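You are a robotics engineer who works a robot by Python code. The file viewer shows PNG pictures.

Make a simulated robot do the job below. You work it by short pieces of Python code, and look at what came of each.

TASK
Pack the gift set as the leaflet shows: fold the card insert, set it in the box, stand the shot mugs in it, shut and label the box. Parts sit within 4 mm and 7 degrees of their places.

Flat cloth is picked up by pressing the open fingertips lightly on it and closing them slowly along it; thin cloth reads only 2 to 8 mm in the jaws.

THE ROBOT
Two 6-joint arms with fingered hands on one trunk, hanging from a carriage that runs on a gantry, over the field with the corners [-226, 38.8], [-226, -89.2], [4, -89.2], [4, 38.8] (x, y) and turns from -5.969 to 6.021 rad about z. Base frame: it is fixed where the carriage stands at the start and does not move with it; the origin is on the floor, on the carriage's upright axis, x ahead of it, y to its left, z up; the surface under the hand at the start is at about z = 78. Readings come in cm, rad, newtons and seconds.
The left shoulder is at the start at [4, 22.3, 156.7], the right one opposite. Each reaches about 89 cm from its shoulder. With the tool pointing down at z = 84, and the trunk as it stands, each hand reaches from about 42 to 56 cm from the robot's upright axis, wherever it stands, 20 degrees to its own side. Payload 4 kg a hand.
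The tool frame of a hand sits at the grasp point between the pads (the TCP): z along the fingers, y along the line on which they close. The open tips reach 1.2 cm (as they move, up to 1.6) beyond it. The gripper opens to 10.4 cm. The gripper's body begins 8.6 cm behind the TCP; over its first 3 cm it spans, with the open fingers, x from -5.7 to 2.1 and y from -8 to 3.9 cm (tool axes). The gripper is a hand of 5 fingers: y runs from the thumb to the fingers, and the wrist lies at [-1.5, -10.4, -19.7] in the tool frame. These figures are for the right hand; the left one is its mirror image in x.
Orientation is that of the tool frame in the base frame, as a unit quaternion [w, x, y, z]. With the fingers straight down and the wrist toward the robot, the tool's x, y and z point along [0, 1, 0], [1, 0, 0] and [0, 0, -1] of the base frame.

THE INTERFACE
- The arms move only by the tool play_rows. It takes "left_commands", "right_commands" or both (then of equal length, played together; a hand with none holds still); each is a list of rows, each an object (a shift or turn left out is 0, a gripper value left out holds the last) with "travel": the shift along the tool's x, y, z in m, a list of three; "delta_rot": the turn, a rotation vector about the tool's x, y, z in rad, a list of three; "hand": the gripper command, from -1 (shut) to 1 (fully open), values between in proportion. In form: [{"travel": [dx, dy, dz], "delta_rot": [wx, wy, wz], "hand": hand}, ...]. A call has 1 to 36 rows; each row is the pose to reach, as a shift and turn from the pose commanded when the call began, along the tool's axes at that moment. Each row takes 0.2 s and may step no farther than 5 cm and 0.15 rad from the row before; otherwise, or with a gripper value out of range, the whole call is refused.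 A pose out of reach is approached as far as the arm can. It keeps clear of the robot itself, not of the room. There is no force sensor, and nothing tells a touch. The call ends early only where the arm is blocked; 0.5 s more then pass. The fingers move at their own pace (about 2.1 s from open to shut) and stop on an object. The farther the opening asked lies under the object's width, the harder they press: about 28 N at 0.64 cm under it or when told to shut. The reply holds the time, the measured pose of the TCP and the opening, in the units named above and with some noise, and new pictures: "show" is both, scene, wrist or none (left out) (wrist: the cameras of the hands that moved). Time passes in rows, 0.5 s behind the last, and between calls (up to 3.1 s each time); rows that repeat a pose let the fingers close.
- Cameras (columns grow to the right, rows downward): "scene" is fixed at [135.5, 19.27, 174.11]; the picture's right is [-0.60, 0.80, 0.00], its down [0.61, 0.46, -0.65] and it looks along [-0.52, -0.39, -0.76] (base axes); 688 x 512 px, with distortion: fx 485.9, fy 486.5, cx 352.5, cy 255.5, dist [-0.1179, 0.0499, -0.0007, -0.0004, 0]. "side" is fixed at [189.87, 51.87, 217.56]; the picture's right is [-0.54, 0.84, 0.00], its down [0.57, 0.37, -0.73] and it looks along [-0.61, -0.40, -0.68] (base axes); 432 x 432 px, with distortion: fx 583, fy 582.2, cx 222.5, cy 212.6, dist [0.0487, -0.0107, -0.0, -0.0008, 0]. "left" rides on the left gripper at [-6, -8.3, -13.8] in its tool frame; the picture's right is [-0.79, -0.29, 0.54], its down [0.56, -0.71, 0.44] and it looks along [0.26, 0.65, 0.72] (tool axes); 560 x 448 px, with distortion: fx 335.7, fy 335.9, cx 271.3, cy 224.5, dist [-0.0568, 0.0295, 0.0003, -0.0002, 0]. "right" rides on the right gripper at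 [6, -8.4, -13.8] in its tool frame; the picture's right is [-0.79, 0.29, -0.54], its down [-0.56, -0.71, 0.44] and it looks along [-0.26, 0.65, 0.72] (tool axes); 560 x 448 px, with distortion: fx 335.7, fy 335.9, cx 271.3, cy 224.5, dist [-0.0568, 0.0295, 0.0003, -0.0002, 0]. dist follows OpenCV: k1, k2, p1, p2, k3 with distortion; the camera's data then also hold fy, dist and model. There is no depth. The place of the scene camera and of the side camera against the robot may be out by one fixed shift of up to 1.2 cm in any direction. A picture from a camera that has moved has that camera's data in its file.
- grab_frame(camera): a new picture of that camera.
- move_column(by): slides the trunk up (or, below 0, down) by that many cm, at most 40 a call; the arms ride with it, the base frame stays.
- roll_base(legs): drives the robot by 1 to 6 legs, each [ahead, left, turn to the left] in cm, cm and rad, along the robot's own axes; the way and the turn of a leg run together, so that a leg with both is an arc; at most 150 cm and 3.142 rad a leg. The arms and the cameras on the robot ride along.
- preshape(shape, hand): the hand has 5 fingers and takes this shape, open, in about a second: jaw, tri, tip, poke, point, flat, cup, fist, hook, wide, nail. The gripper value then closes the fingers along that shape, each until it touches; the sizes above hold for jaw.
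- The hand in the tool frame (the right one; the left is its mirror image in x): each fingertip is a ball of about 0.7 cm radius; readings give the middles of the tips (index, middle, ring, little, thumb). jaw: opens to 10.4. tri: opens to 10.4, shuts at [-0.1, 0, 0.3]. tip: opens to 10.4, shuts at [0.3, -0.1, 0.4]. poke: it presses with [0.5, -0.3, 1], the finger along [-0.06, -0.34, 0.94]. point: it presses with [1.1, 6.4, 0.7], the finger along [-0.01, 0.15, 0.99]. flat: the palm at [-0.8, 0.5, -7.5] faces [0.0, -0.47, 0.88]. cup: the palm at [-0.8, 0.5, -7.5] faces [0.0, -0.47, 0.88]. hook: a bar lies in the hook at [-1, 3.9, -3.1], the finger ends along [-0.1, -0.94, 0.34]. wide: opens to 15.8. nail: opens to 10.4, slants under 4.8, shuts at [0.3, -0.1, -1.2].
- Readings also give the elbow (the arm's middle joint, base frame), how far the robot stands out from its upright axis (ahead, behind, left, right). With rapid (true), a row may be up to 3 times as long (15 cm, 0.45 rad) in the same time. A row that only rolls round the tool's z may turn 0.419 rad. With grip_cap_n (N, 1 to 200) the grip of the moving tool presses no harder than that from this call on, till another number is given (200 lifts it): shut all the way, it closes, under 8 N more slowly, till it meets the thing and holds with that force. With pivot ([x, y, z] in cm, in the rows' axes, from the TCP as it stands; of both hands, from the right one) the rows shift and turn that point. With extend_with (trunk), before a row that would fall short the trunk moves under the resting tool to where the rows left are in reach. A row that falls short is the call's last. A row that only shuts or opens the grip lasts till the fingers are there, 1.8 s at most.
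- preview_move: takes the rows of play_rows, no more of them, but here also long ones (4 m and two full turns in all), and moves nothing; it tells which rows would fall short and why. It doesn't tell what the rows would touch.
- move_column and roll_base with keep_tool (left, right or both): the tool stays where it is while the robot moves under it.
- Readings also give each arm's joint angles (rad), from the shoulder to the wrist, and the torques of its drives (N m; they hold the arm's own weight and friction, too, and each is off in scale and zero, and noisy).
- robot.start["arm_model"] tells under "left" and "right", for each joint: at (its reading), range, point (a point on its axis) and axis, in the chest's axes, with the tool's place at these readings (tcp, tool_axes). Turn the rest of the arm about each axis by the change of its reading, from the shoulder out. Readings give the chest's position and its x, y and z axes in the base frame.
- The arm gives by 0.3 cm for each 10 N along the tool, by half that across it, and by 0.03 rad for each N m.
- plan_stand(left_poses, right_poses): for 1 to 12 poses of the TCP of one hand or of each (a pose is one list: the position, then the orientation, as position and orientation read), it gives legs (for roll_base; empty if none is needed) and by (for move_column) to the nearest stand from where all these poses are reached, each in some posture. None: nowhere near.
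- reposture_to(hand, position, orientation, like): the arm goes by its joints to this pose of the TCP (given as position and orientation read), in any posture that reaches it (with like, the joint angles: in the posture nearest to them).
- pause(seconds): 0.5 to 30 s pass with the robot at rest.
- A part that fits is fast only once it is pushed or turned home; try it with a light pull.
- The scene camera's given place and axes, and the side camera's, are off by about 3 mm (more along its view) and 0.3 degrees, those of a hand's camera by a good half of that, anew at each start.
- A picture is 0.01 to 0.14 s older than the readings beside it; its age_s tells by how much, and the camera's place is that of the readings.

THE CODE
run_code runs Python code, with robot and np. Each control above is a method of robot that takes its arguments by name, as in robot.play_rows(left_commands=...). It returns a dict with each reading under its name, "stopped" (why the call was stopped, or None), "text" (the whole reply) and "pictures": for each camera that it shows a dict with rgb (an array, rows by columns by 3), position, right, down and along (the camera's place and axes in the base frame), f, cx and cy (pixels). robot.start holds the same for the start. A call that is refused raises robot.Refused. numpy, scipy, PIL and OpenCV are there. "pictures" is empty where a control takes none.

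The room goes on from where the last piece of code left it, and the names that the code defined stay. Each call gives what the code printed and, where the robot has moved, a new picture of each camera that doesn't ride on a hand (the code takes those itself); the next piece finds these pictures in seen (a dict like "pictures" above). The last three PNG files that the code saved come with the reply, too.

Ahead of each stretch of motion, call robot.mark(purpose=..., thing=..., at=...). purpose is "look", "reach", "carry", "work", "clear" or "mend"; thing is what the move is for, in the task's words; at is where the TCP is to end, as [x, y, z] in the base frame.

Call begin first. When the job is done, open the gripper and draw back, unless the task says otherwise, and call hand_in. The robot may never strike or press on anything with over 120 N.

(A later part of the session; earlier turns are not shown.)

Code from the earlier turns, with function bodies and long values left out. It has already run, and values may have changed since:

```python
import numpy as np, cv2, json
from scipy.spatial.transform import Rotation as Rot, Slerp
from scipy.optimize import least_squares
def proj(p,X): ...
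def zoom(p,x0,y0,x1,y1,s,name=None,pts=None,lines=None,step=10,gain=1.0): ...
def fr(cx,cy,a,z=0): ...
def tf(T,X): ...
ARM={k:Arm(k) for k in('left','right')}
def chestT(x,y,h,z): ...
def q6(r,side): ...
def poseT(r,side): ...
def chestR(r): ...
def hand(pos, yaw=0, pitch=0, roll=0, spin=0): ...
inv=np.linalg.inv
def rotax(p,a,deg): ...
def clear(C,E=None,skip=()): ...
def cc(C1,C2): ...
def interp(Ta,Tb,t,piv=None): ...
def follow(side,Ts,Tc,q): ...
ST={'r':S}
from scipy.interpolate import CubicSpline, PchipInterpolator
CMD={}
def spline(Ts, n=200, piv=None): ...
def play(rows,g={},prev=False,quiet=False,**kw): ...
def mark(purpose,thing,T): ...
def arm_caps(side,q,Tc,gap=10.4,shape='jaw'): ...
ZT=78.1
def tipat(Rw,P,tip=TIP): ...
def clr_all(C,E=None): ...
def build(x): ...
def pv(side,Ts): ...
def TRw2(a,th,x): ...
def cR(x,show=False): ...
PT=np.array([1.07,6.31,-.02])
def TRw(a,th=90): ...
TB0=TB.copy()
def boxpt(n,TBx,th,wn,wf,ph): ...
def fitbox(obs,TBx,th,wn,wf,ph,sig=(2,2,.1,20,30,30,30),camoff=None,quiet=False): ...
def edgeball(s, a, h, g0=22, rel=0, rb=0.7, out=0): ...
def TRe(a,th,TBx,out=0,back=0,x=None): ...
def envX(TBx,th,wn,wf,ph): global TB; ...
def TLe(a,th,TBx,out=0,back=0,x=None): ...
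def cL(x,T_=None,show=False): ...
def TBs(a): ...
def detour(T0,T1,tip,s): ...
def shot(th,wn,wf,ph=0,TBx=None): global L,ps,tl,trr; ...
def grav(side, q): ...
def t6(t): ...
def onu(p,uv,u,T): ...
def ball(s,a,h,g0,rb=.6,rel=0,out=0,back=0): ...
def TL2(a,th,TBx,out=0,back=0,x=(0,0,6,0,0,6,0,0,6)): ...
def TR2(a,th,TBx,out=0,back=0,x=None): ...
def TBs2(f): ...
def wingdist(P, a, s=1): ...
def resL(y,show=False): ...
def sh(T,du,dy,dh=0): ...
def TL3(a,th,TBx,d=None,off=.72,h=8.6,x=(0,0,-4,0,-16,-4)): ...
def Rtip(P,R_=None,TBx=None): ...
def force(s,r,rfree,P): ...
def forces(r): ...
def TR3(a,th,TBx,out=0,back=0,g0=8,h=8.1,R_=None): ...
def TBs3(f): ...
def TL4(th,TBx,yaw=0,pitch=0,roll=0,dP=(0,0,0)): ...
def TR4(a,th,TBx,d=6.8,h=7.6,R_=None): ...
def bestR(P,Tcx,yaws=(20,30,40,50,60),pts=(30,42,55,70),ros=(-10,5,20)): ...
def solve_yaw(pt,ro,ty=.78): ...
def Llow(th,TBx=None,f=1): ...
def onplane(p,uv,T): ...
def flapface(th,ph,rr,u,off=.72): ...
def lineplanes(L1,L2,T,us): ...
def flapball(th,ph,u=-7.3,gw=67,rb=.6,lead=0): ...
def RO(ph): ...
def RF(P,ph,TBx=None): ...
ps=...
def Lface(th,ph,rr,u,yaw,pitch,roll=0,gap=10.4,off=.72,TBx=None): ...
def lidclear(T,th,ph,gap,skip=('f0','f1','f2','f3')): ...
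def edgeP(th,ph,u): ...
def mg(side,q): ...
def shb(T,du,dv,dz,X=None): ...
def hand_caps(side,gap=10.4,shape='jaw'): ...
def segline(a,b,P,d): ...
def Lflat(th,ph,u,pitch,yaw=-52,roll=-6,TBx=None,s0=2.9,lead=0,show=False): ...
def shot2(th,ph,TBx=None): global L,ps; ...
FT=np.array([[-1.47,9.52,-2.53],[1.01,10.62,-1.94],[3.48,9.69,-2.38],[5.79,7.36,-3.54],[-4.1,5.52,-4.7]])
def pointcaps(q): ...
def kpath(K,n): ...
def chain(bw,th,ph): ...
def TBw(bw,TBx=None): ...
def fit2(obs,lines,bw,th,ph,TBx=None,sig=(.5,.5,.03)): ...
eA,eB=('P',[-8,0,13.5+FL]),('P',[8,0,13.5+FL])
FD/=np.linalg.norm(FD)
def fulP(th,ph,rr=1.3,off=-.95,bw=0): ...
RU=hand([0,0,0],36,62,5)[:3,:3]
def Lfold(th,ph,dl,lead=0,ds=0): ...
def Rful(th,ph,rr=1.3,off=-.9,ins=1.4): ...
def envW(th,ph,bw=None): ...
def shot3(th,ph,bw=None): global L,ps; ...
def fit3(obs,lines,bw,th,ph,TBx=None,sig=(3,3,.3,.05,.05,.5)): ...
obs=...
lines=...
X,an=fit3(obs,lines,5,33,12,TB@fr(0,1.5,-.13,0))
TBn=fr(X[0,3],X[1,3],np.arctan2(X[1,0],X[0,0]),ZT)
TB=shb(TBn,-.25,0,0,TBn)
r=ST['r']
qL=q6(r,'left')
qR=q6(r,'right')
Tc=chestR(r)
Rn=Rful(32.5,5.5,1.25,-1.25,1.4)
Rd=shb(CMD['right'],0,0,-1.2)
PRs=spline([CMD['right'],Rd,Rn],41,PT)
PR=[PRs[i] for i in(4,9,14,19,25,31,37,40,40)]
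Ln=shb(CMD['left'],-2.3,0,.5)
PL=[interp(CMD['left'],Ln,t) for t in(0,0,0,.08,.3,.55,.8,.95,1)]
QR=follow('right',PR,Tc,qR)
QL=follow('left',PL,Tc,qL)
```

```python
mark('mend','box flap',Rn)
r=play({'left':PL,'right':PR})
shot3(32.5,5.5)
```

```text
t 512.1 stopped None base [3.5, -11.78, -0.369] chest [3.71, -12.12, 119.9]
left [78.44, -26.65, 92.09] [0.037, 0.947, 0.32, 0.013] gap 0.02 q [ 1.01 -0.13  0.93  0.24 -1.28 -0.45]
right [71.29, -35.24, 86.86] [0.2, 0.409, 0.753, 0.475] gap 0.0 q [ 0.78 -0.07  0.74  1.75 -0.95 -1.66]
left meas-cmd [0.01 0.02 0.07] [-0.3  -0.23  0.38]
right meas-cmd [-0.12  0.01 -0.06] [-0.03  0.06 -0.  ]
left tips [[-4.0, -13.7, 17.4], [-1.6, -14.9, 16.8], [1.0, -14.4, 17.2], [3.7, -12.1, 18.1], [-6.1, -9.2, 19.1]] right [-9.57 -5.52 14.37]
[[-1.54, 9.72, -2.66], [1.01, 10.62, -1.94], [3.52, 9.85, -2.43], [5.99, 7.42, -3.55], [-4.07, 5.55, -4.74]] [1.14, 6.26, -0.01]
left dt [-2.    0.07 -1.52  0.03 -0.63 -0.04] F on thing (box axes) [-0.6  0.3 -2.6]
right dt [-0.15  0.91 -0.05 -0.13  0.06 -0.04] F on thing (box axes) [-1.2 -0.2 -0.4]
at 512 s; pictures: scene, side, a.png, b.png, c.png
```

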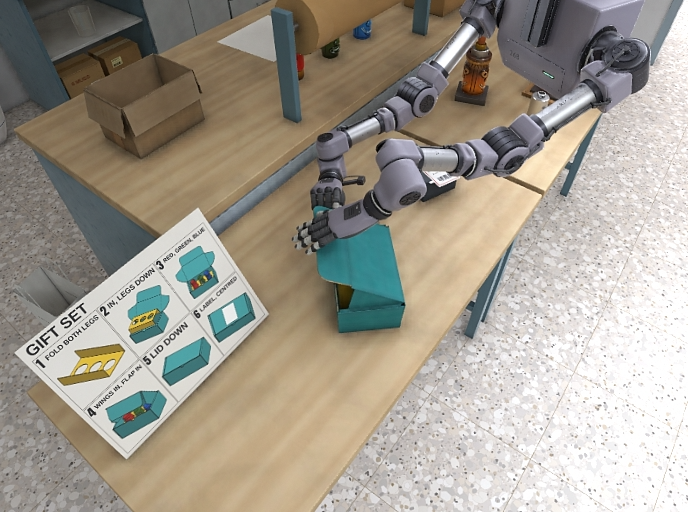

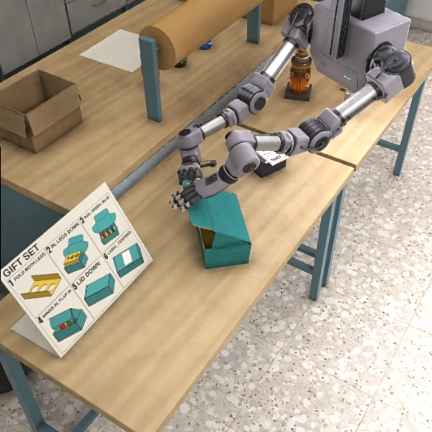

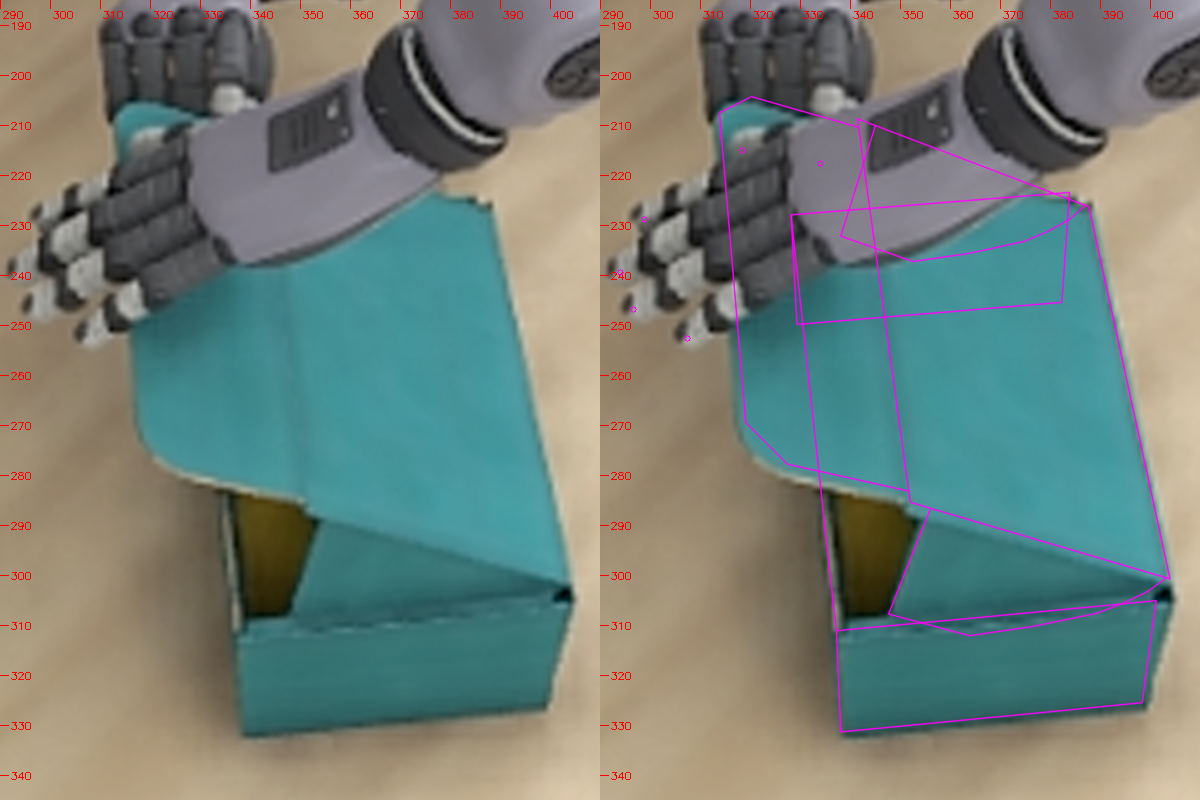

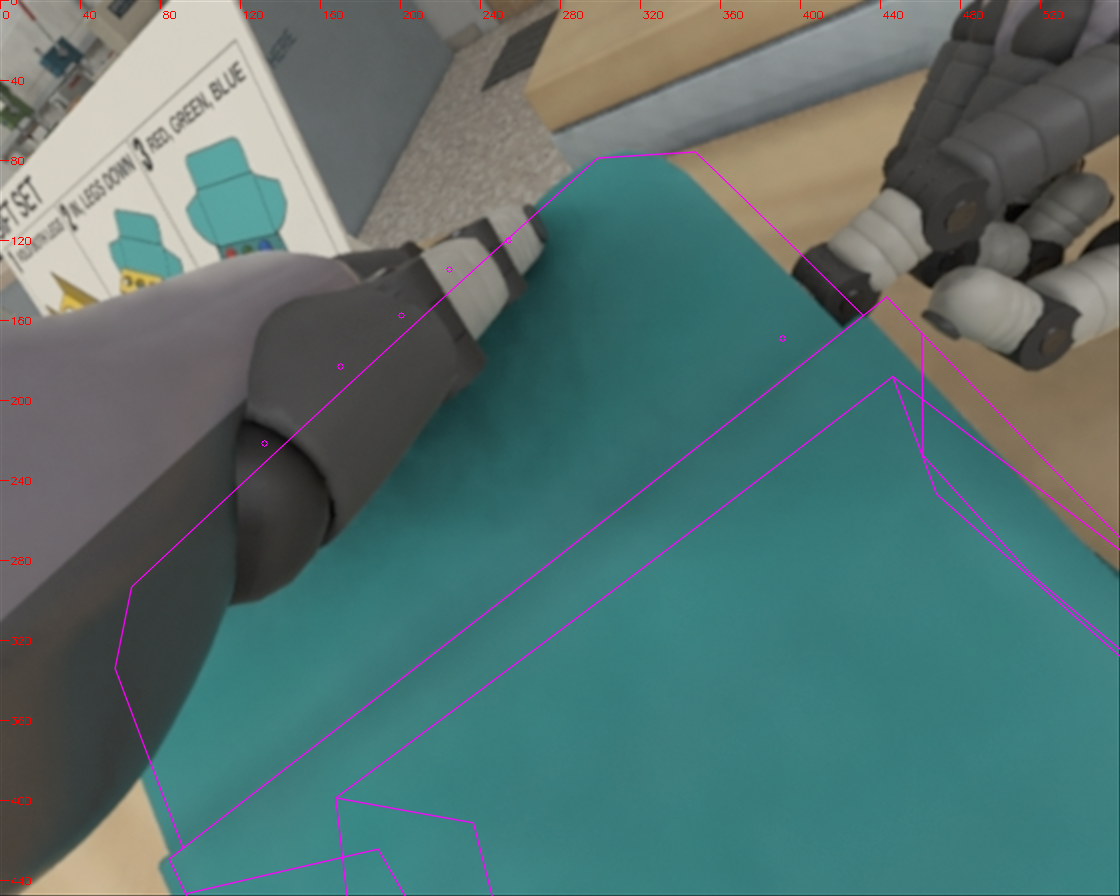

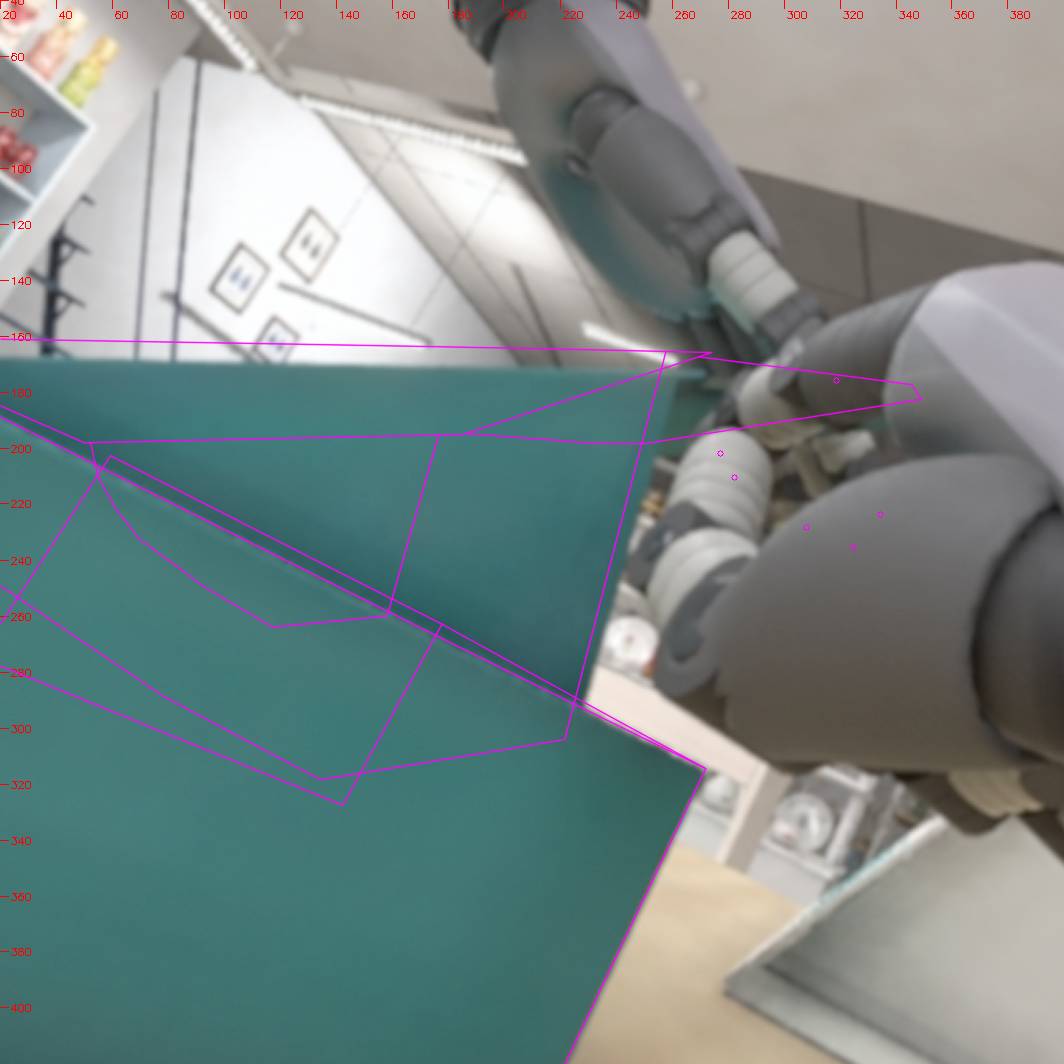

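```python
obs=[(ps[0],('B',[12.35,-6.95,0]),(338.5,332.5)),(ps[0],('B',[12.35,6.95,0]),(399.5,326.8)),(ps[0],('B',[12.35,-6.95,8.23]),(337.3,312.5)),(ps[0],('L',[12.35,0,0]),(405,304.5)),(ps[0],('L',[-12.35,0,0]),(388.2,225.2)),
(ps[0],('L',[11.28,0,13.5]),(351.2,287)),(ps[2],('B',[-12.35,-6.95,8.23]),(272,314)),(ps[2],('L',[-11.28,0,13.5]),(271,172)),(ps[3],('L',[-11.28,0,13.5]),(433,156.5)),(ps[3],('L',[11.28,0,13.5]),(79,432))]
lines=[(ps[0],('P',[10.7,0,13.5]),('P',[10.7,0,19]),(328,280.6)),(ps[0],eA,eB,(316.6,262)),(ps[3],eA,eB,(275,93)),(ps[3],('P',[-10.7,0,13.5]),('P',[-10.7,0,19]),(360,101)),
(ps[2],('B',[-12.35,-6.95,8.23]),('B',[-12.35,6.95,8.23]),(90,223.5)),(ps[2],('L',[-11.28,0,13.5]),('L',[-11.28,0,0]),(25,167.5))]
X,an=fit3(obs,lines,5.9,31.5,4.5,TB,sig=(1,1,.1,.001,.001,.01))
TB=fr(X[0,3],X[1,3],np.arctan2(X[1,0],X[0,0]),ZT);BW,TH0,PH0=an
r=ST['r'];qL=q6(r,'left');qR=q6(r,'right');Tc=chestR(r)
def inflap(P,th,ph):
    H,C,E_=chain(BW,th,ph);fd=np.radians(th-ph);w=np.array(P[1:])-C;return np.array([P[0],w@[-np.cos(fd),np.sin(fd)],w@[np.sin(fd),np.cos(fd)]])
def onflap(u,rr,off,th,ph):
    H,C,E_=chain(BW,th,ph);fd=np.radians(th-ph);return np.r_[u,C+rr*np.array([-np.cos(fd),np.sin(fd)])+off*np.array([np.sin(fd),np.cos(fd)])]
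TH_=FT[4];LF0=CMD['left'].copy();RF0=CMD['right'].copy();PX=PT-1.0*FD
tL=inflap(tf(inv(TB),tf(LF0,TH_)),TH0,PH0);tR=inflap(tf(inv(TB),tf(RF0,PX)),TH0,PH0);print('thumb',tL,'finger',tR,'finger measured',inflap(tf(inv(TB),tf(poseT(r,'right'),PX)),TH0,PH0))
def pair(th,ph,dl,sq=0):
    dfd=np.radians((TH0-PH0)-(th-ph));R_=(TB@rotax([0,0,0],[1,0,0],dl)@inv(TB)@LF0)[:3,:3]
    A=tipat(R_,tf(TB,onflap(tL[0],tL[1]-.7*(dfd-np.radians(dl)),tL[2]-sq,th,ph)),TH_)
    B=tipat(RU,tf(TB,onflap(tR[0],tR[1]+.7*dfd,tR[2]+sq*.9,th,ph)),PX);return A,B
K3=np.array([(TH0,PH0,0,0),(TH0+1,14,0,.35),(34,28,1,.45),(36.5,44,4,.45),(39.5,60,9,.45),(43,78,15,.45)],float)
ql,qr=qL,qR
for k in K3:
    A,B=pair(*k);ql,e=ARM['left'].ik(inv(Tc)@A,ql);qr,e2=ARM['right'].ik(inv(Tc)@B,qr);C=arm_caps('left',ql,Tc,10.4,'flat');CR=pointcaps(qr);E=envW(k[0],k[1]);o=clr_all(C,{n:E[n] for n in('lid','flap','front')})
    print(k[:2].round(),round(e,2),ql.round(2),[x for x in o if x[1]!='th'][:2],[x for x in o if x[1]=='th'][:2],'| R',round(e2,2),qr.round(2),clear(CR,E)[1:],cc(C,CR))
```

```text
res [-0.5  0.4 -1.6  0.1  0.2 -0.  -0.   3.3 -1.9 -1.9  0.7  0.7 -1.6 -0.2  1.1  0.2 -0.  -0.9  0.1 -0.2 -1.4  1.3  1.1  0.5  0.6 -1.1] 
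d [ 0.42 -0.01] [-0.1  0.  -0. ] bw,th,ph [ 5.7 31.7  4.3] chain [[7.71, 8.23], [-3.78, 15.31], [-10.31, 18.69]] 
corner z NF NB FF FB [-0.  0.  0.  0.] from start [-3.02  1.13] 43.2
thumb [-6.55  6.45  0.81] finger [-10.84   1.37  -1.29] finger measured [-10.92   1.27  -1.3 ]
[32.  4.] 0.0 [ 1.02 -0.13  0.91  0.24 -1.29 -0.46] [(0.1, 'f3', 'flap'), (0.3, 'f0', 'flap')] [(-0.0, 'th', 'flap'), (5.1, 'th', 'lid')] | R 0.01 [ 0.79 -0.07  0.71  1.76 -0.95 -1.68] [(1.0, 'f0', 'lid'), (1.6, 'th', 'wingN0')] (5.1, 'th', 'f0')
[33. 14.] 0.0 [ 1.03 -0.13  0.87  0.25 -1.25 -0.47] [(0.1, 'f0', 'flap'), (0.1, 'f3', 'flap')] [(-0.4, 'th', 'flap'), (4.1, 'th', 'lid')] | R 0.0 [ 0.77 -0.07  0.76  1.74 -0.95 -1.64] [(0.9, 'f0', 'lid'), (1.6, 'th', 'wingN0')] (4.7, 'th', 'f0')
[34. 28.] 0.0 [ 1.03 -0.13  0.82  0.24 -1.23 -0.47] [(0.0, 'f3', 'flap'), (0.1, 'f0', 'flap')] [(-0.5, 'th', 'flap'), (2.9, 'th', 'lid')] | R 0.0 [ 0.76 -0.08  0.78  1.73 -0.94 -1.63] [(0.9, 'f0', 'lid'), (1.5, 'th', 'wingN0')] (4.3, 'th', 'f0')
[36. 44.] 0.0 [ 1.05 -0.13  0.77  0.22 -1.25 -0.47] [(0.1, 'f3', 'flap'), (0.3, 'f0', 'flap')] [(-0.5, 'th', 'flap'), (1.9, 'th', 'lid')] | R 0.0 [ 0.73 -0.08  0.83  1.71 -0.94 -1.6 ] [(1.0, 'f0', 'lid'), (1.5, 'th', 'wingN0')] (3.9, 'th', 'f0')
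[40. 60.] 0.0 [ 1.09 -0.14  0.71  0.19 -1.3  -0.45] [(0.2, 'f3', 'flap'), (0.4, 'f0', 'flap')] [(-0.5, 'th', 'flap'), (1.1, 'th', 'lid')] | R 0.0 [ 0.7  -0.09  0.9   1.68 -0.93 -1.57] [(1.0, 'f0', 'wingN0'), (1.1, 'f0', 'lid')] (3.5, 'th', 'f0')
[43. 78.] 0.0 [ 1.12 -0.14  0.65  0.16 -1.38 -0.43] [(0.3, 'f3', 'flap'), (0.5, 'f0', 'flap')] [(-0.5, 'th', 'flap'), (0.3, 'th', 'lid')] | R 0.0 [ 0.66 -0.1   0.97  1.64 -0.92 -1.52] [(0.4, 'f0', 'wingN0'), (1.2, 'f0', 'lid')] (3.2, 'th', 'f0')
at 512 s; pictures: none, as the robot has not moved
```

```python
f3=PchipInterpolator(K3[:,1],K3)
AB=[pair(*k) for k in f3([6,9,13,18,24,30,36,41,44])]
mark('work','box flap',AB[-1][0])
r=play({'left':[a for a,b in AB],'right':[b for a,b in AB]})
shot3(36.5,44)
```

```text
t 514.4 stopped None base [3.5, -11.78, -0.369] chest [3.66, -12.1, 119.89]
left [78.28, -26.51, 89.62] [0.009, 0.947, 0.32, -0.003] gap 9.62 q [ 1.05 -0.13  0.79  0.23 -1.25 -0.46]
right [70.53, -34.58, 86.93] [0.201, 0.409, 0.754, 0.473] gap 9.6 q [ 0.72 -0.08  0.85  1.7  -0.94 -1.6 ]
left meas-cmd [ 0.03 -0.04  0.43] [-0.75 -0.22  0.37]
right meas-cmd [-0.35  0.1  -0.34] [-0.3   0.09 -0.06]
left tips [[-4.3, -13.6, 14.2], [-2.0, -14.9, 13.6], [0.6, -14.4, 14.1], [3.2, -12.3, 15.3], [-6.5, -9.3, 16.4]] right [-10.12  -4.47  14.03]
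[[-1.45, 9.61, -2.5], [1.01, 10.62, -1.94], [3.52, 9.85, -2.43], [5.88, 7.53, -3.74], [-4.07, 5.55, -4.74]] [1.14, 5.89, 0.13]
left dt [-5.18  0.01 -3.11 -0.13 -1.19 -0.23] F on thing (box axes) [-0.8  0.6 -5.7]
right dt [ 4.86 -2.36  4.48  1.66  0.07  0.33] F on thing (box axes) [ 1.5 -1.   7.7]
at 514 s; pictures: scene, side, a.png, b.png, c.png
```

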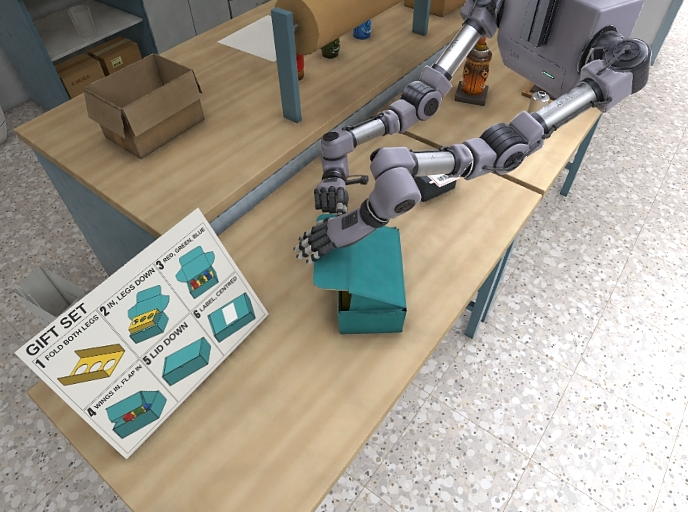

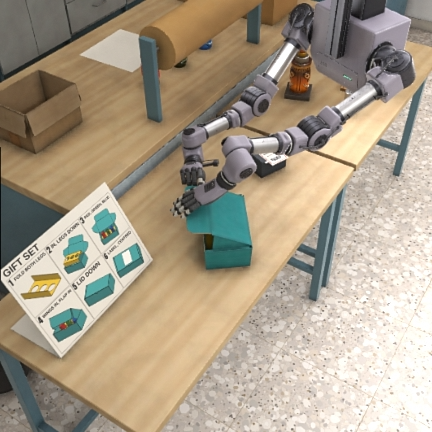

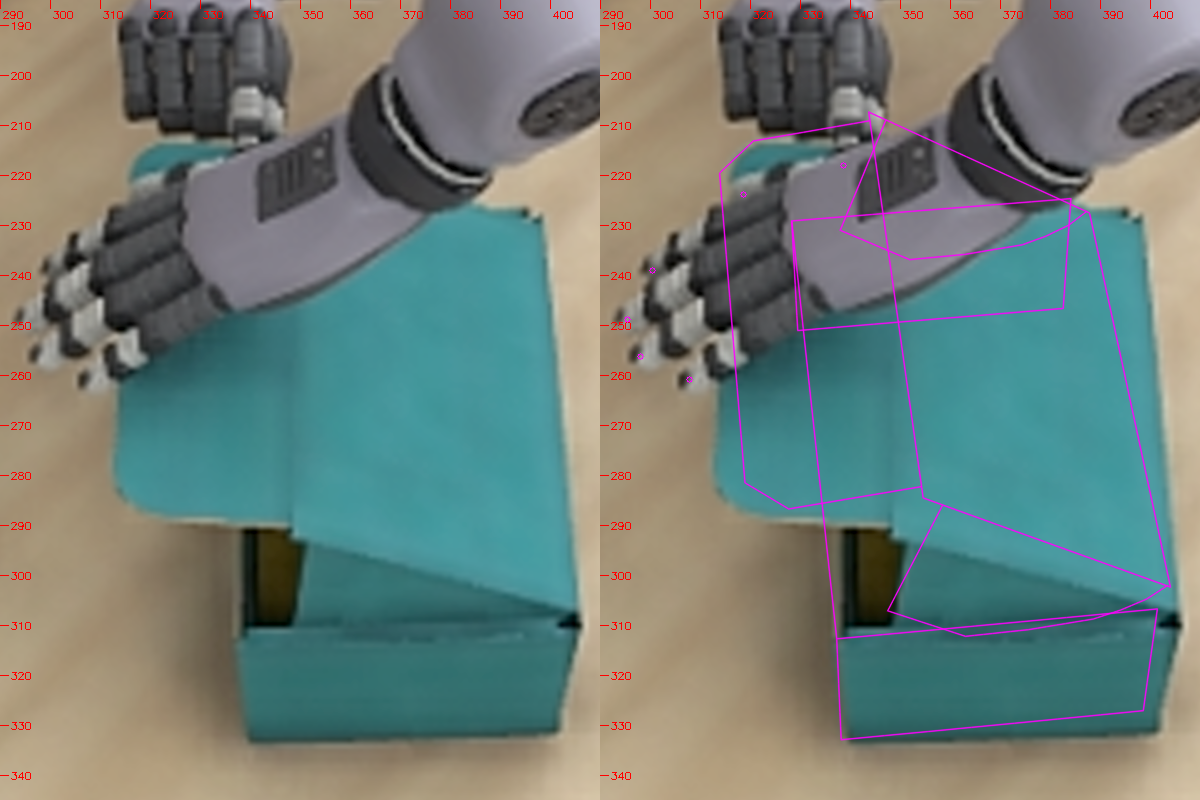

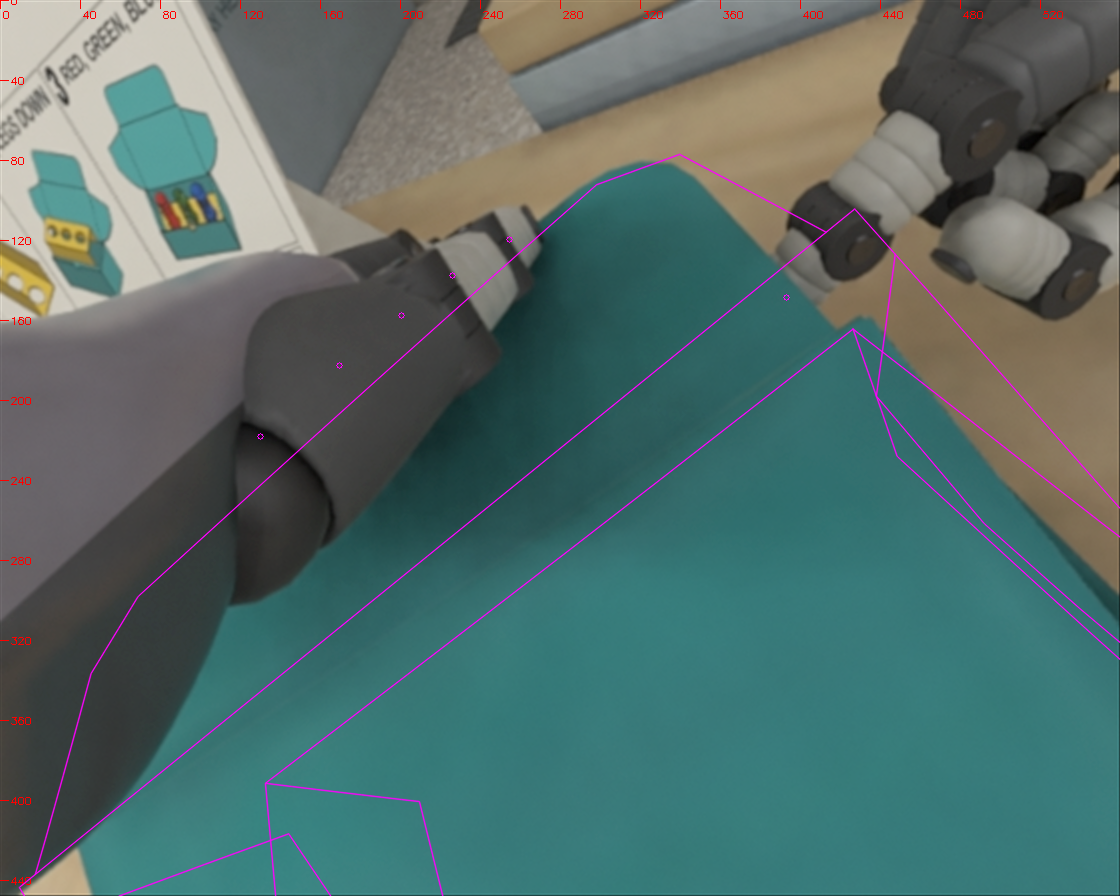

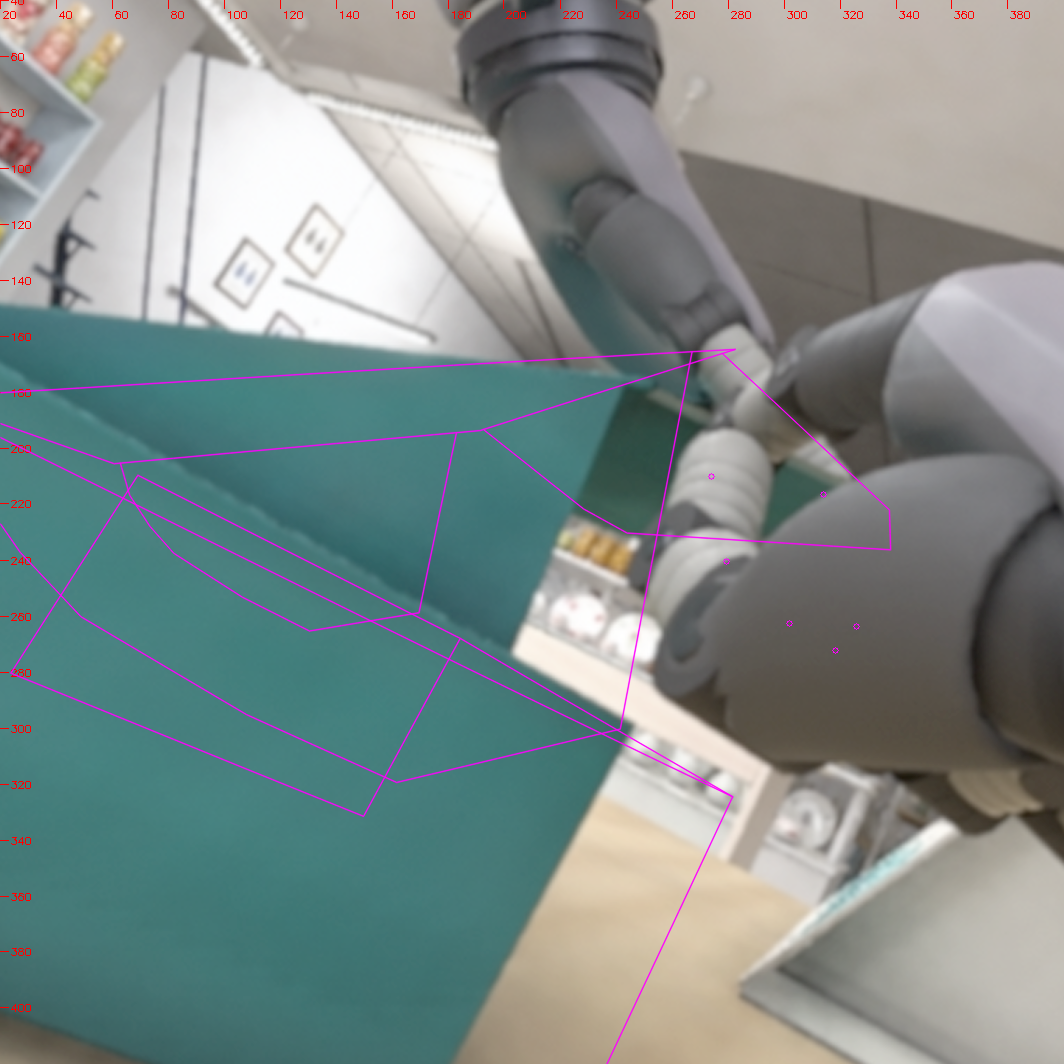

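```python
zoom(ps[0],305,200,415,340,7.5,'a.png',step=5,gain=1.3)
zoom(ps[2],0,120,340,448,3.2,'b.png',step=20,gain=1.8)
zoom(ps[1],165,165,265,280,9,'c.png',step=5,gain=1.3)
```

```text
at 514 s; pictures: a.png, b.png, c.png
```

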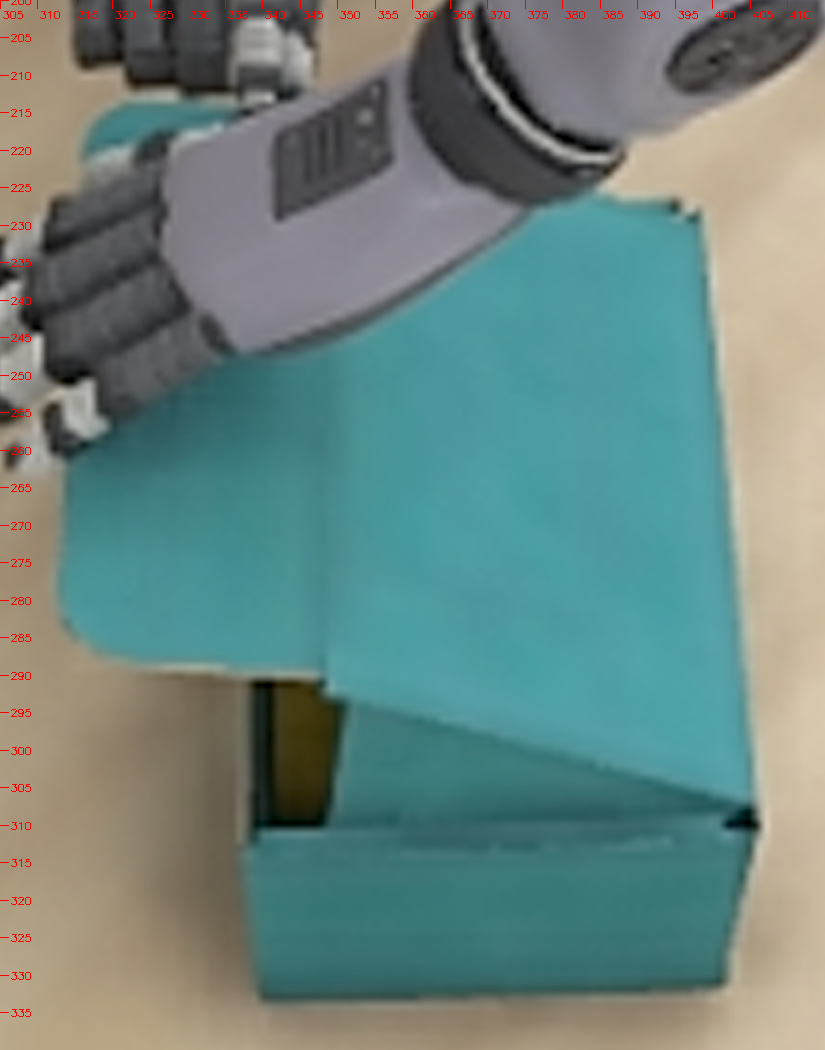

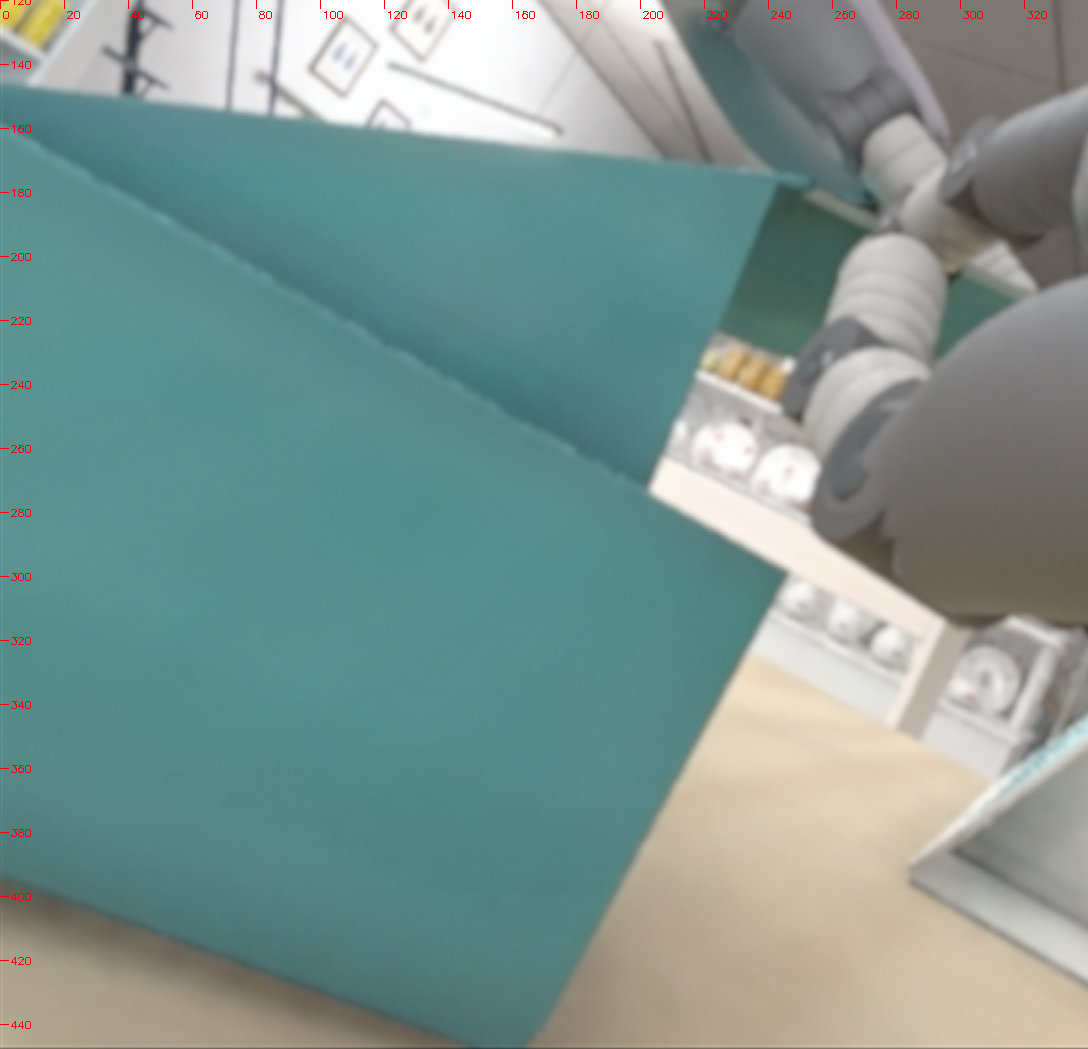

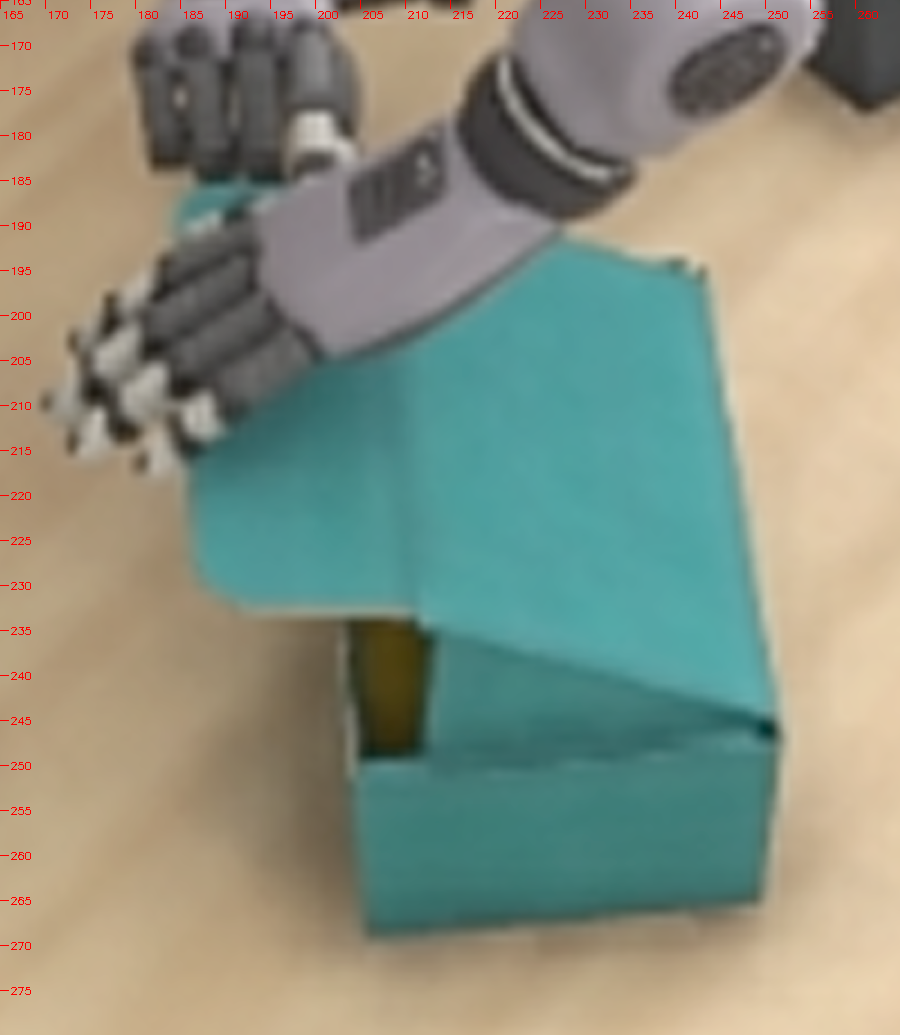

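```python
obs=[(ps[0],('B',[12.35,-6.95,0]),(339.7,333.5)),(ps[0],('B',[12.35,6.95,0]),(401.8,332.0)),(ps[0],('B',[12.35,-6.95,8.23]),(337.7,313.7)),(ps[0],('L',[12.35,0,0]),(406.3,310)),(ps[0],('L',[-12.35,0,0]),(398.3,228)),
(ps[0],('L',[11.28,0,13.5]),(348.4,292)),(ps[1],('B',[12.35,-6.95,0]),(205.8,269.3)),(ps[1],('B',[12.35,6.95,0]),(249.8,265.2)),(ps[1],('L',[12.35,0,0]),(252,246.8)),(ps[1],('L',[-12.35,0,0]),(243.3,194.8)),
(ps[2],('B',[-12.35,-6.95,8.23]),(246.5,298)),(ps[2],('L',[-11.28,0,13.5]),(253,176)),(ps[3],('L',[-11.28,0,13.5]),(431,157.5))]
lines=[(ps[0],('P',[10.7,0,13.5]),('P',[10.7,0,19]),(322,288.3)),(ps[0],eA,eB,(313,272)),(ps[3],eA,eB,(282,101)),(ps[3],('P',[-10.7,0,13.5]),('P',[-10.7,0,19]),(360,100)),(ps[2],('P',[-10.7,0,13.5]),('P',[-10.7,0,19]),(316,210)),
(ps[2],('B',[-12.35,-6.95,8.23]),('B',[-12.35,6.95,8.23]),(50,187.5)),(ps[2],('L',[-11.28,0,13.5]),('L',[-11.28,0,0]),(10,147.5)),(ps[2],('B',[-12.35,-6.95,0]),('B',[-12.35,6.95,0]),(10,397)),(ps[2],('B',[-12.35,-6.95,0]),('B',[-12.35,6.95,0]),(140,443)),(ps[2],('B',[-12.35,-6.95,8.23]),('B',[-12.35,-6.95,0]),(164.5,446))]
X,an=fit3(obs,lines,5.7,27,20,TB@fr(0,1.2,-.09,0),sig=(3,3,.3,.05,.05,.5))
r=ST['r'];BW=an[0]
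for s in('left','right'):print(s,[inflap(p,an[1],an[2]).round(1).tolist() for p in tf(inv(X),tf(poseT(r,s),np.array(r[s+'_fingertips'])))])
```

```text
res [ 0.1  0.6 -0.9 -0.1 -0.4 -0.3  0.   2.8 -0.4 -1.8  0.2 -0.1 -0.1 -0.1  0.1  0.3  0.1  0.8 -0.2 -2.1 -1.2  0.1  0.9  0.9  1.  -0.5 -0.7  0.8  0.2
  1.1  0.1  1.  -0.4 -0.5 -0.1 -0. ] 
d [1.16 0.39] [-0.5  2.1 -0.1] bw,th,ph [ 5.3 27.3 18.2] chain [[7.67, 8.23], [-4.33, 14.42], [-11.59, 15.57]] 
corner z NF NB FF FB [0.36 0.88 0.38 0.9 ] from start [-3.17  3.02] 37.5
left [[-4.0, 10.5, -2.0], [-1.5, 11.5, -2.7], [1.0, 10.8, -2.1], [3.4, 8.6, -0.6], [-6.5, 6.7, 0.7]]
right [[-10.6, 2.1, -1.1], [-19.0, 3.2, -4.5], [-19.6, 4.9, -4.8], [-20.1, 6.5, -5.0], [-14.4, 1.1, -2.1]]
at 514 s; pictures: none, as the robot has not moved
```

```python
TB=fr(X[0,3],X[1,3],np.arctan2(X[1,0],X[0,0]),ZT);TB=shb(TB,-.4,.1,0);BW=5.3
r=ST['r'];qL=q6(r,'left');qR=q6(r,'right');Tc=chestR(r)
def rimth(fd,bw=None,gap=.1):
    bw=BW if bw is None else bw
    for th in np.arange(0,35,.05):
        C=chain(bw,th,0)[1];w=np.array([-6.95,8.23])-C
        if -(w[0]*np.sin(np.radians(fd))+w[1]*np.cos(np.radians(fd)))>=gap:return th
print([(fd,round(rimth(fd),1)) for fd in(-10,-20,-30,-40,-50,-55,-60,-63)])
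KX=[(24,9,6.2),(1.5,13,6.0),(3.3,33,5.8),(5.7,51,5.6),(8.5,62,5.4),(17,76,5.3),(25,87,5.2),(31,97,5.1),(31.5,104,5.0),(26,102.5,5.0)]
def evalR(o,u=-8.3,Tcx=None,show=False):
    R_=hand([0,0,0],*o)[:3,:3];q=qR;m=9;cl=(9,);cf=9
    for th,ph,rr in KX:
        T=tipat(R_,tf(TB,onflap(u,rr,.8,th,ph)),PT);q,e=ARM['right'].ik(inv(Tc if Tcx is None else Tcx)@T,q)
        if e>.05:return None
        C=pointcaps(q) if Tcx is None else [(tf(Tcx@inv(Tc),a),tf(Tcx@inv(Tc),b),c,d) for a,b,c,d in pointcaps(q)]
        C=[c if not(c[3]=='f0' and c[2]<.8) else (c[0],c[1]+(c[0]-c[1])*.4,.85,'f0') for c in C]
        c=clear(C,EX[(th,ph)])[0];cl=min(cl,c+(th,));m=min(m,mg('right',q))
        if show:print(th,ph,onflap(u,rr,.8,th,ph).round(1),q.round(2),clear(C,EX[(th,ph)]))
    return round(m,2),cl
EX={(th,ph):envW(th,ph) for th,ph,_ in KX}
out=[]
for yw in(30,40,50,60):
    for pt in(20,30,40,50):
        for ro in(-25,-10,5,20):
            v=evalR((yw,pt,ro))
            if v:out.append((v[1][0],v[0],(yw,pt,ro),v[1]))
for o in sorted(out)[::-1][:25]:print(o)
```

```text
[(-10, np.float64(1.2)), (-20, np.float64(2.2)), (-30, np.float64(3.3)), (-40, np.float64(4.7)), (-50, np.float64(6.8)), (-55, np.float64(8.4)), (-60, np.float64(10.9)), (-63, np.float64(13.4))]
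(0.2, -0.32, (30, 20, 5), (0.2, 'f0', 'flap', 26))
(-0.1, -0.12, (40, 30, -10), (-0.1, 'f0', 'flap', 26))
(-0.1, -0.22, (30, 30, 5), (-0.1, 'th', 'front', 17))
(-0.1, -0.3, (40, 20, -10), (-0.1, 'f0', 'flap', 26))
(-0.4, -0.11, (30, 40, 5), (-0.4, 'th', 'front', 17))
(-0.4, -0.2, (30, 40, -10), (-0.4, 'f0', 'flap', 26))
(-0.5, -0.39, (30, 30, -10), (-0.5, 'f0', 'flap', 26))
(-0.5, -0.55, (30, 20, -10), (-0.5, 'f0', 'flap', 26))
(-0.7, -0.25, (50, 20, -25), (-0.7, 'f0', 'flap', 26))
(-0.7, -0.26, (40, 30, -25), (-0.7, 'f0', 'flap', 26))
(-0.9, -0.29, (30, 40, -25), (-0.9, 'f0', 'flap', 26))
(-0.9, -0.55, (30, 30, -25), (-0.9, 'f0', 'flap', 26))
(-1.1, -0.5, (40, 20, -25), (-1.1, 'f0', 'flap', 26))
at 514 s; pictures: none, as the robot has not moved
```

```python
def pc_tool():
    C=[c for c in hand_caps('right',0,'tip') if c[3] not in('f0','th')]
    return C+[(np.array(a,float),np.array(b,float),rr,n) for a,b,rr,n in[([1.3,2.6,-9.3],[1.2,5.6,-4.5],1.,'f0'),([1.2,5.6,-4.5],[1.15,6.,-2.0],.85,'f0'),([1.2,-3.6,-11.5],[2,-1,-6.3],1.4,'th'),([2,-1,-6.3],[1.8,3.06,-2.69],.8,'th')]]
PCT=pc_tool()
def clearO(o,u=-8.3,show=False):
    R_=hand([0,0,0],*o)[:3,:3];cl=(9,)
    for th,ph,rr in KX:
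        T=tipat(R_,tf(TB,onflap(u,rr,.8,th,ph)),PT);C=[(tf(T,a),tf(T,b),c,n) for a,b,c,n in PCT];c=clear(C,EX[(th,ph)]);cl=min(cl,c[0]+(th,))
        if show:print(th,ph,c)
    return cl
out=[(clearO((yw,pt,ro)),(yw,pt,ro)) for yw in(25,35,45,55) for pt in(20,30,40,50) for ro in(-10,0,10,20,35)]
for o in sorted(out)[::-1][:40]:print(o)
```

```text
((1.1, 'f0', 'flap', 24), (55, 20, 35))
((1.1, 'f0', 'flap', 24), (45, 20, 35))
((1.1, 'f0', 'flap', 24), (35, 20, 35))
((1.0, 'f0', 'flap', 26), (55, 30, 20))
((1.0, 'f0', 'flap', 26), (55, 20, 20))
((0.9, 'f0', 'flap', 26), (45, 20, 20))
((0.9, 'f0', 'flap', 24), (55, 30, 35))
((0.9, 'f0', 'flap', 24), (45, 30, 35))
((0.8, 'f0', 'flap', 26), (55, 30, 10))
((0.8, 'f0', 'flap', 26), (45, 30, 20))
((0.7, 'th', 'wingN0', 26), (25, 20, 35))
((0.7, 'f0', 'flap', 26), (55, 20, 10))
((0.7, 'f0', 'flap', 26), (35, 20, 20))
((0.7, 'f0', 'flap', 24), (55, 40, 35))
((0.7, 'f0', 'flap', 24), (45, 40, 35))
((0.6, 'th', 'wallN', 26), (45, 40, 20))
((0.6, 'th', 'front', 26), (55, 40, 20))
((0.6, 'fc', 'front', 26), (35, 30, 35))
((0.6, 'f0', 'flap', 26), (45, 30, 10))
((0.6, 'f0', 'flap', 26), (45, 20, 10))
((0.5, 'th', 'front', 26), (55, 40, 10))
((0.5, 'f0', 'flap', 26), (55, 30, 0))
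((0.5, 'f0', 'flap', 26), (55, 20, 0))
((0.5, 'f0', 'flap', 26), (45, 40, 10))
((0.4, 'th', 'wingN0', 26), (25, 20, 20))
((0.4, 'th', 'front', 26), (55, 40, 0))
((0.4, 'th', 'front', 17), (35, 30, 20))
((0.4, 'f0', 'flap', 26), (35, 20, 10))
((0.3, 'f0', 'flap', 26), (55, 40, -10))
((0.3, 'f0', 'flap', 26), (45, 40, 0))
((0.3, 'f0', 'flap', 26), (45, 30, 0))
((0.3, 'f0', 'flap', 26), (45, 20, 0))
((0.3, 'f0', 'flap', 26), (35, 30, 10))
((0.2, 'th', 'wingN0', 26), (25, 20, 10))
((0.2, 'th', 'front', 26), (55, 50, 35))
((0.2, 'fc', 'front', 26), (25, 30, 35))
((0.2, 'f0', 'flap', 26), (55, 30, -10))
((0.2, 'f0', 'flap', 26), (55, 20, -10))
((0.1, 'fc', 'front', 26), (35, 40, 35))
((0.1, 'f0', 'flap', 26), (35, 30, 0))
at 514 s; pictures: none, as the robot has not moved
```

```python
def Lback(u=-7,pitch=10,yaw=-52,roll=0,v=None,z=6.6,bw=None):
    bw=BW if bw is None else bw;v=6.95+z*np.tan(np.radians(bw))+.8 if v is None else v
    return tipat(hand([0,0,0],yaw,pitch,roll)[:3,:3],tf(TB,[u,v,z]),FT[1])
def reachR(o,Tcx,u=-8.3,K=None):
    R_=hand([0,0,0],*o)[:3,:3];q=qR;m=9;Q=[]
    for th,ph,rr in (KX if K is None else K):
        q,e=ARM['right'].ik(inv(Tcx)@tipat(R_,tf(TB,onflap(u,rr,.8,th,ph)),PT),q)
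        if e>.05:return -1,None
        m=min(m,mg('right',q));Q.append(q)
    return m,np.array(Q)
K4=[KX[i] for i in(0,1,3,9)];out=[]
for y in(-12,-8,-4):
  for h in(-.37,-.27,-.17,-.07):
    for z in(120,113):
        Tx=chestT(3.6,y,h,z)
        b=max((reachR(o,Tx,K=K4)[0],o) for o in[(45,30,15),(38,25,20),(52,32,10),(45,38,15),(35,25,30)])
        q,e=ARM['left'].ik(inv(Tx)@Lback(),qL);out.append((round(min(b[0],mg('left',q) if e<.05 else -1),2),round(b[0],2),b[1],y,h,z,q.round(2).tolist()))
for o in sorted(out)[::-1][:16]:print(o)
```

```text
(0.25, 0.32, (35, 25, 30), -12, -0.27, 113, [0.29, -0.12, 2.06, 0.35, -1.66, -0.49])
(-0.11, 0.36, (38, 25, 20), -12, -0.17, 120, [0.26, -0.24, 1.85, 0.3, -1.48, -0.68])
(-0.21, 0.46, (45, 38, 15), -12, -0.17, 113, [0.35, -0.27, 1.96, 0.26, -1.67, -0.62])
(-0.47, 0.54, (38, 25, 20), -12, -0.07, 120, [0.31, -0.36, 1.75, 0.23, -1.48, -0.78])
(-0.6, 0.6, (45, 38, 15), -12, -0.07, 113, [0.4, -0.4, 1.86, 0.18, -1.66, -0.72])
(-0.6, 0.46, (38, 25, 20), -8, -0.17, 113, [0.37, -0.4, 1.9, 0.13, -1.63, -0.67])
(-1, 0.6, (38, 25, 20), -8, -0.07, 113, [0.4, -0.4, 1.8, 0.07, -1.62, -0.75])
(-1, 0.5, (38, 25, 20), -4, -0.07, 113, [0.41, -0.4, 1.75, -0.04, -1.58, -0.77])
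(-1, 0.44, (38, 25, 20), -8, -0.07, 120, [0.32, -0.4, 1.69, 0.13, -1.43, -0.8])
(-1, -1, (52, 32, 10), -4, -0.07, 120, [0.33, -0.4, 1.64, 0.03, -1.39, -0.81])
(-1, -1, (52, 32, 10), -4, -0.17, 120, [0.3, -0.4, 1.72, 0.08, -1.39, -0.73])
(-1, -1, (52, 32, 10), -4, -0.17, 113, [0.38, -0.4, 1.83, 0.02, -1.58, -0.69])
(-1, -1, (52, 32, 10), -4, -0.27, 120, [0.25, -0.35, 1.81, 0.13, -1.4, -0.64])
(-1, -1, (52, 32, 10), -4, -0.27, 113, [0.35, -0.4, 1.92, 0.08, -1.59, -0.6])
(-1, -1, (52, 32, 10), -4, -0.37, 120, [0.2, -0.23, 1.91, 0.19, -1.4, -0.54])
(-1, -1, (52, 32, 10), -4, -0.37, 113, [0.3, -0.26, 2.02, 0.15, -1.61, -0.49])
at 514 s; pictures: none, as the robot has not moved
```

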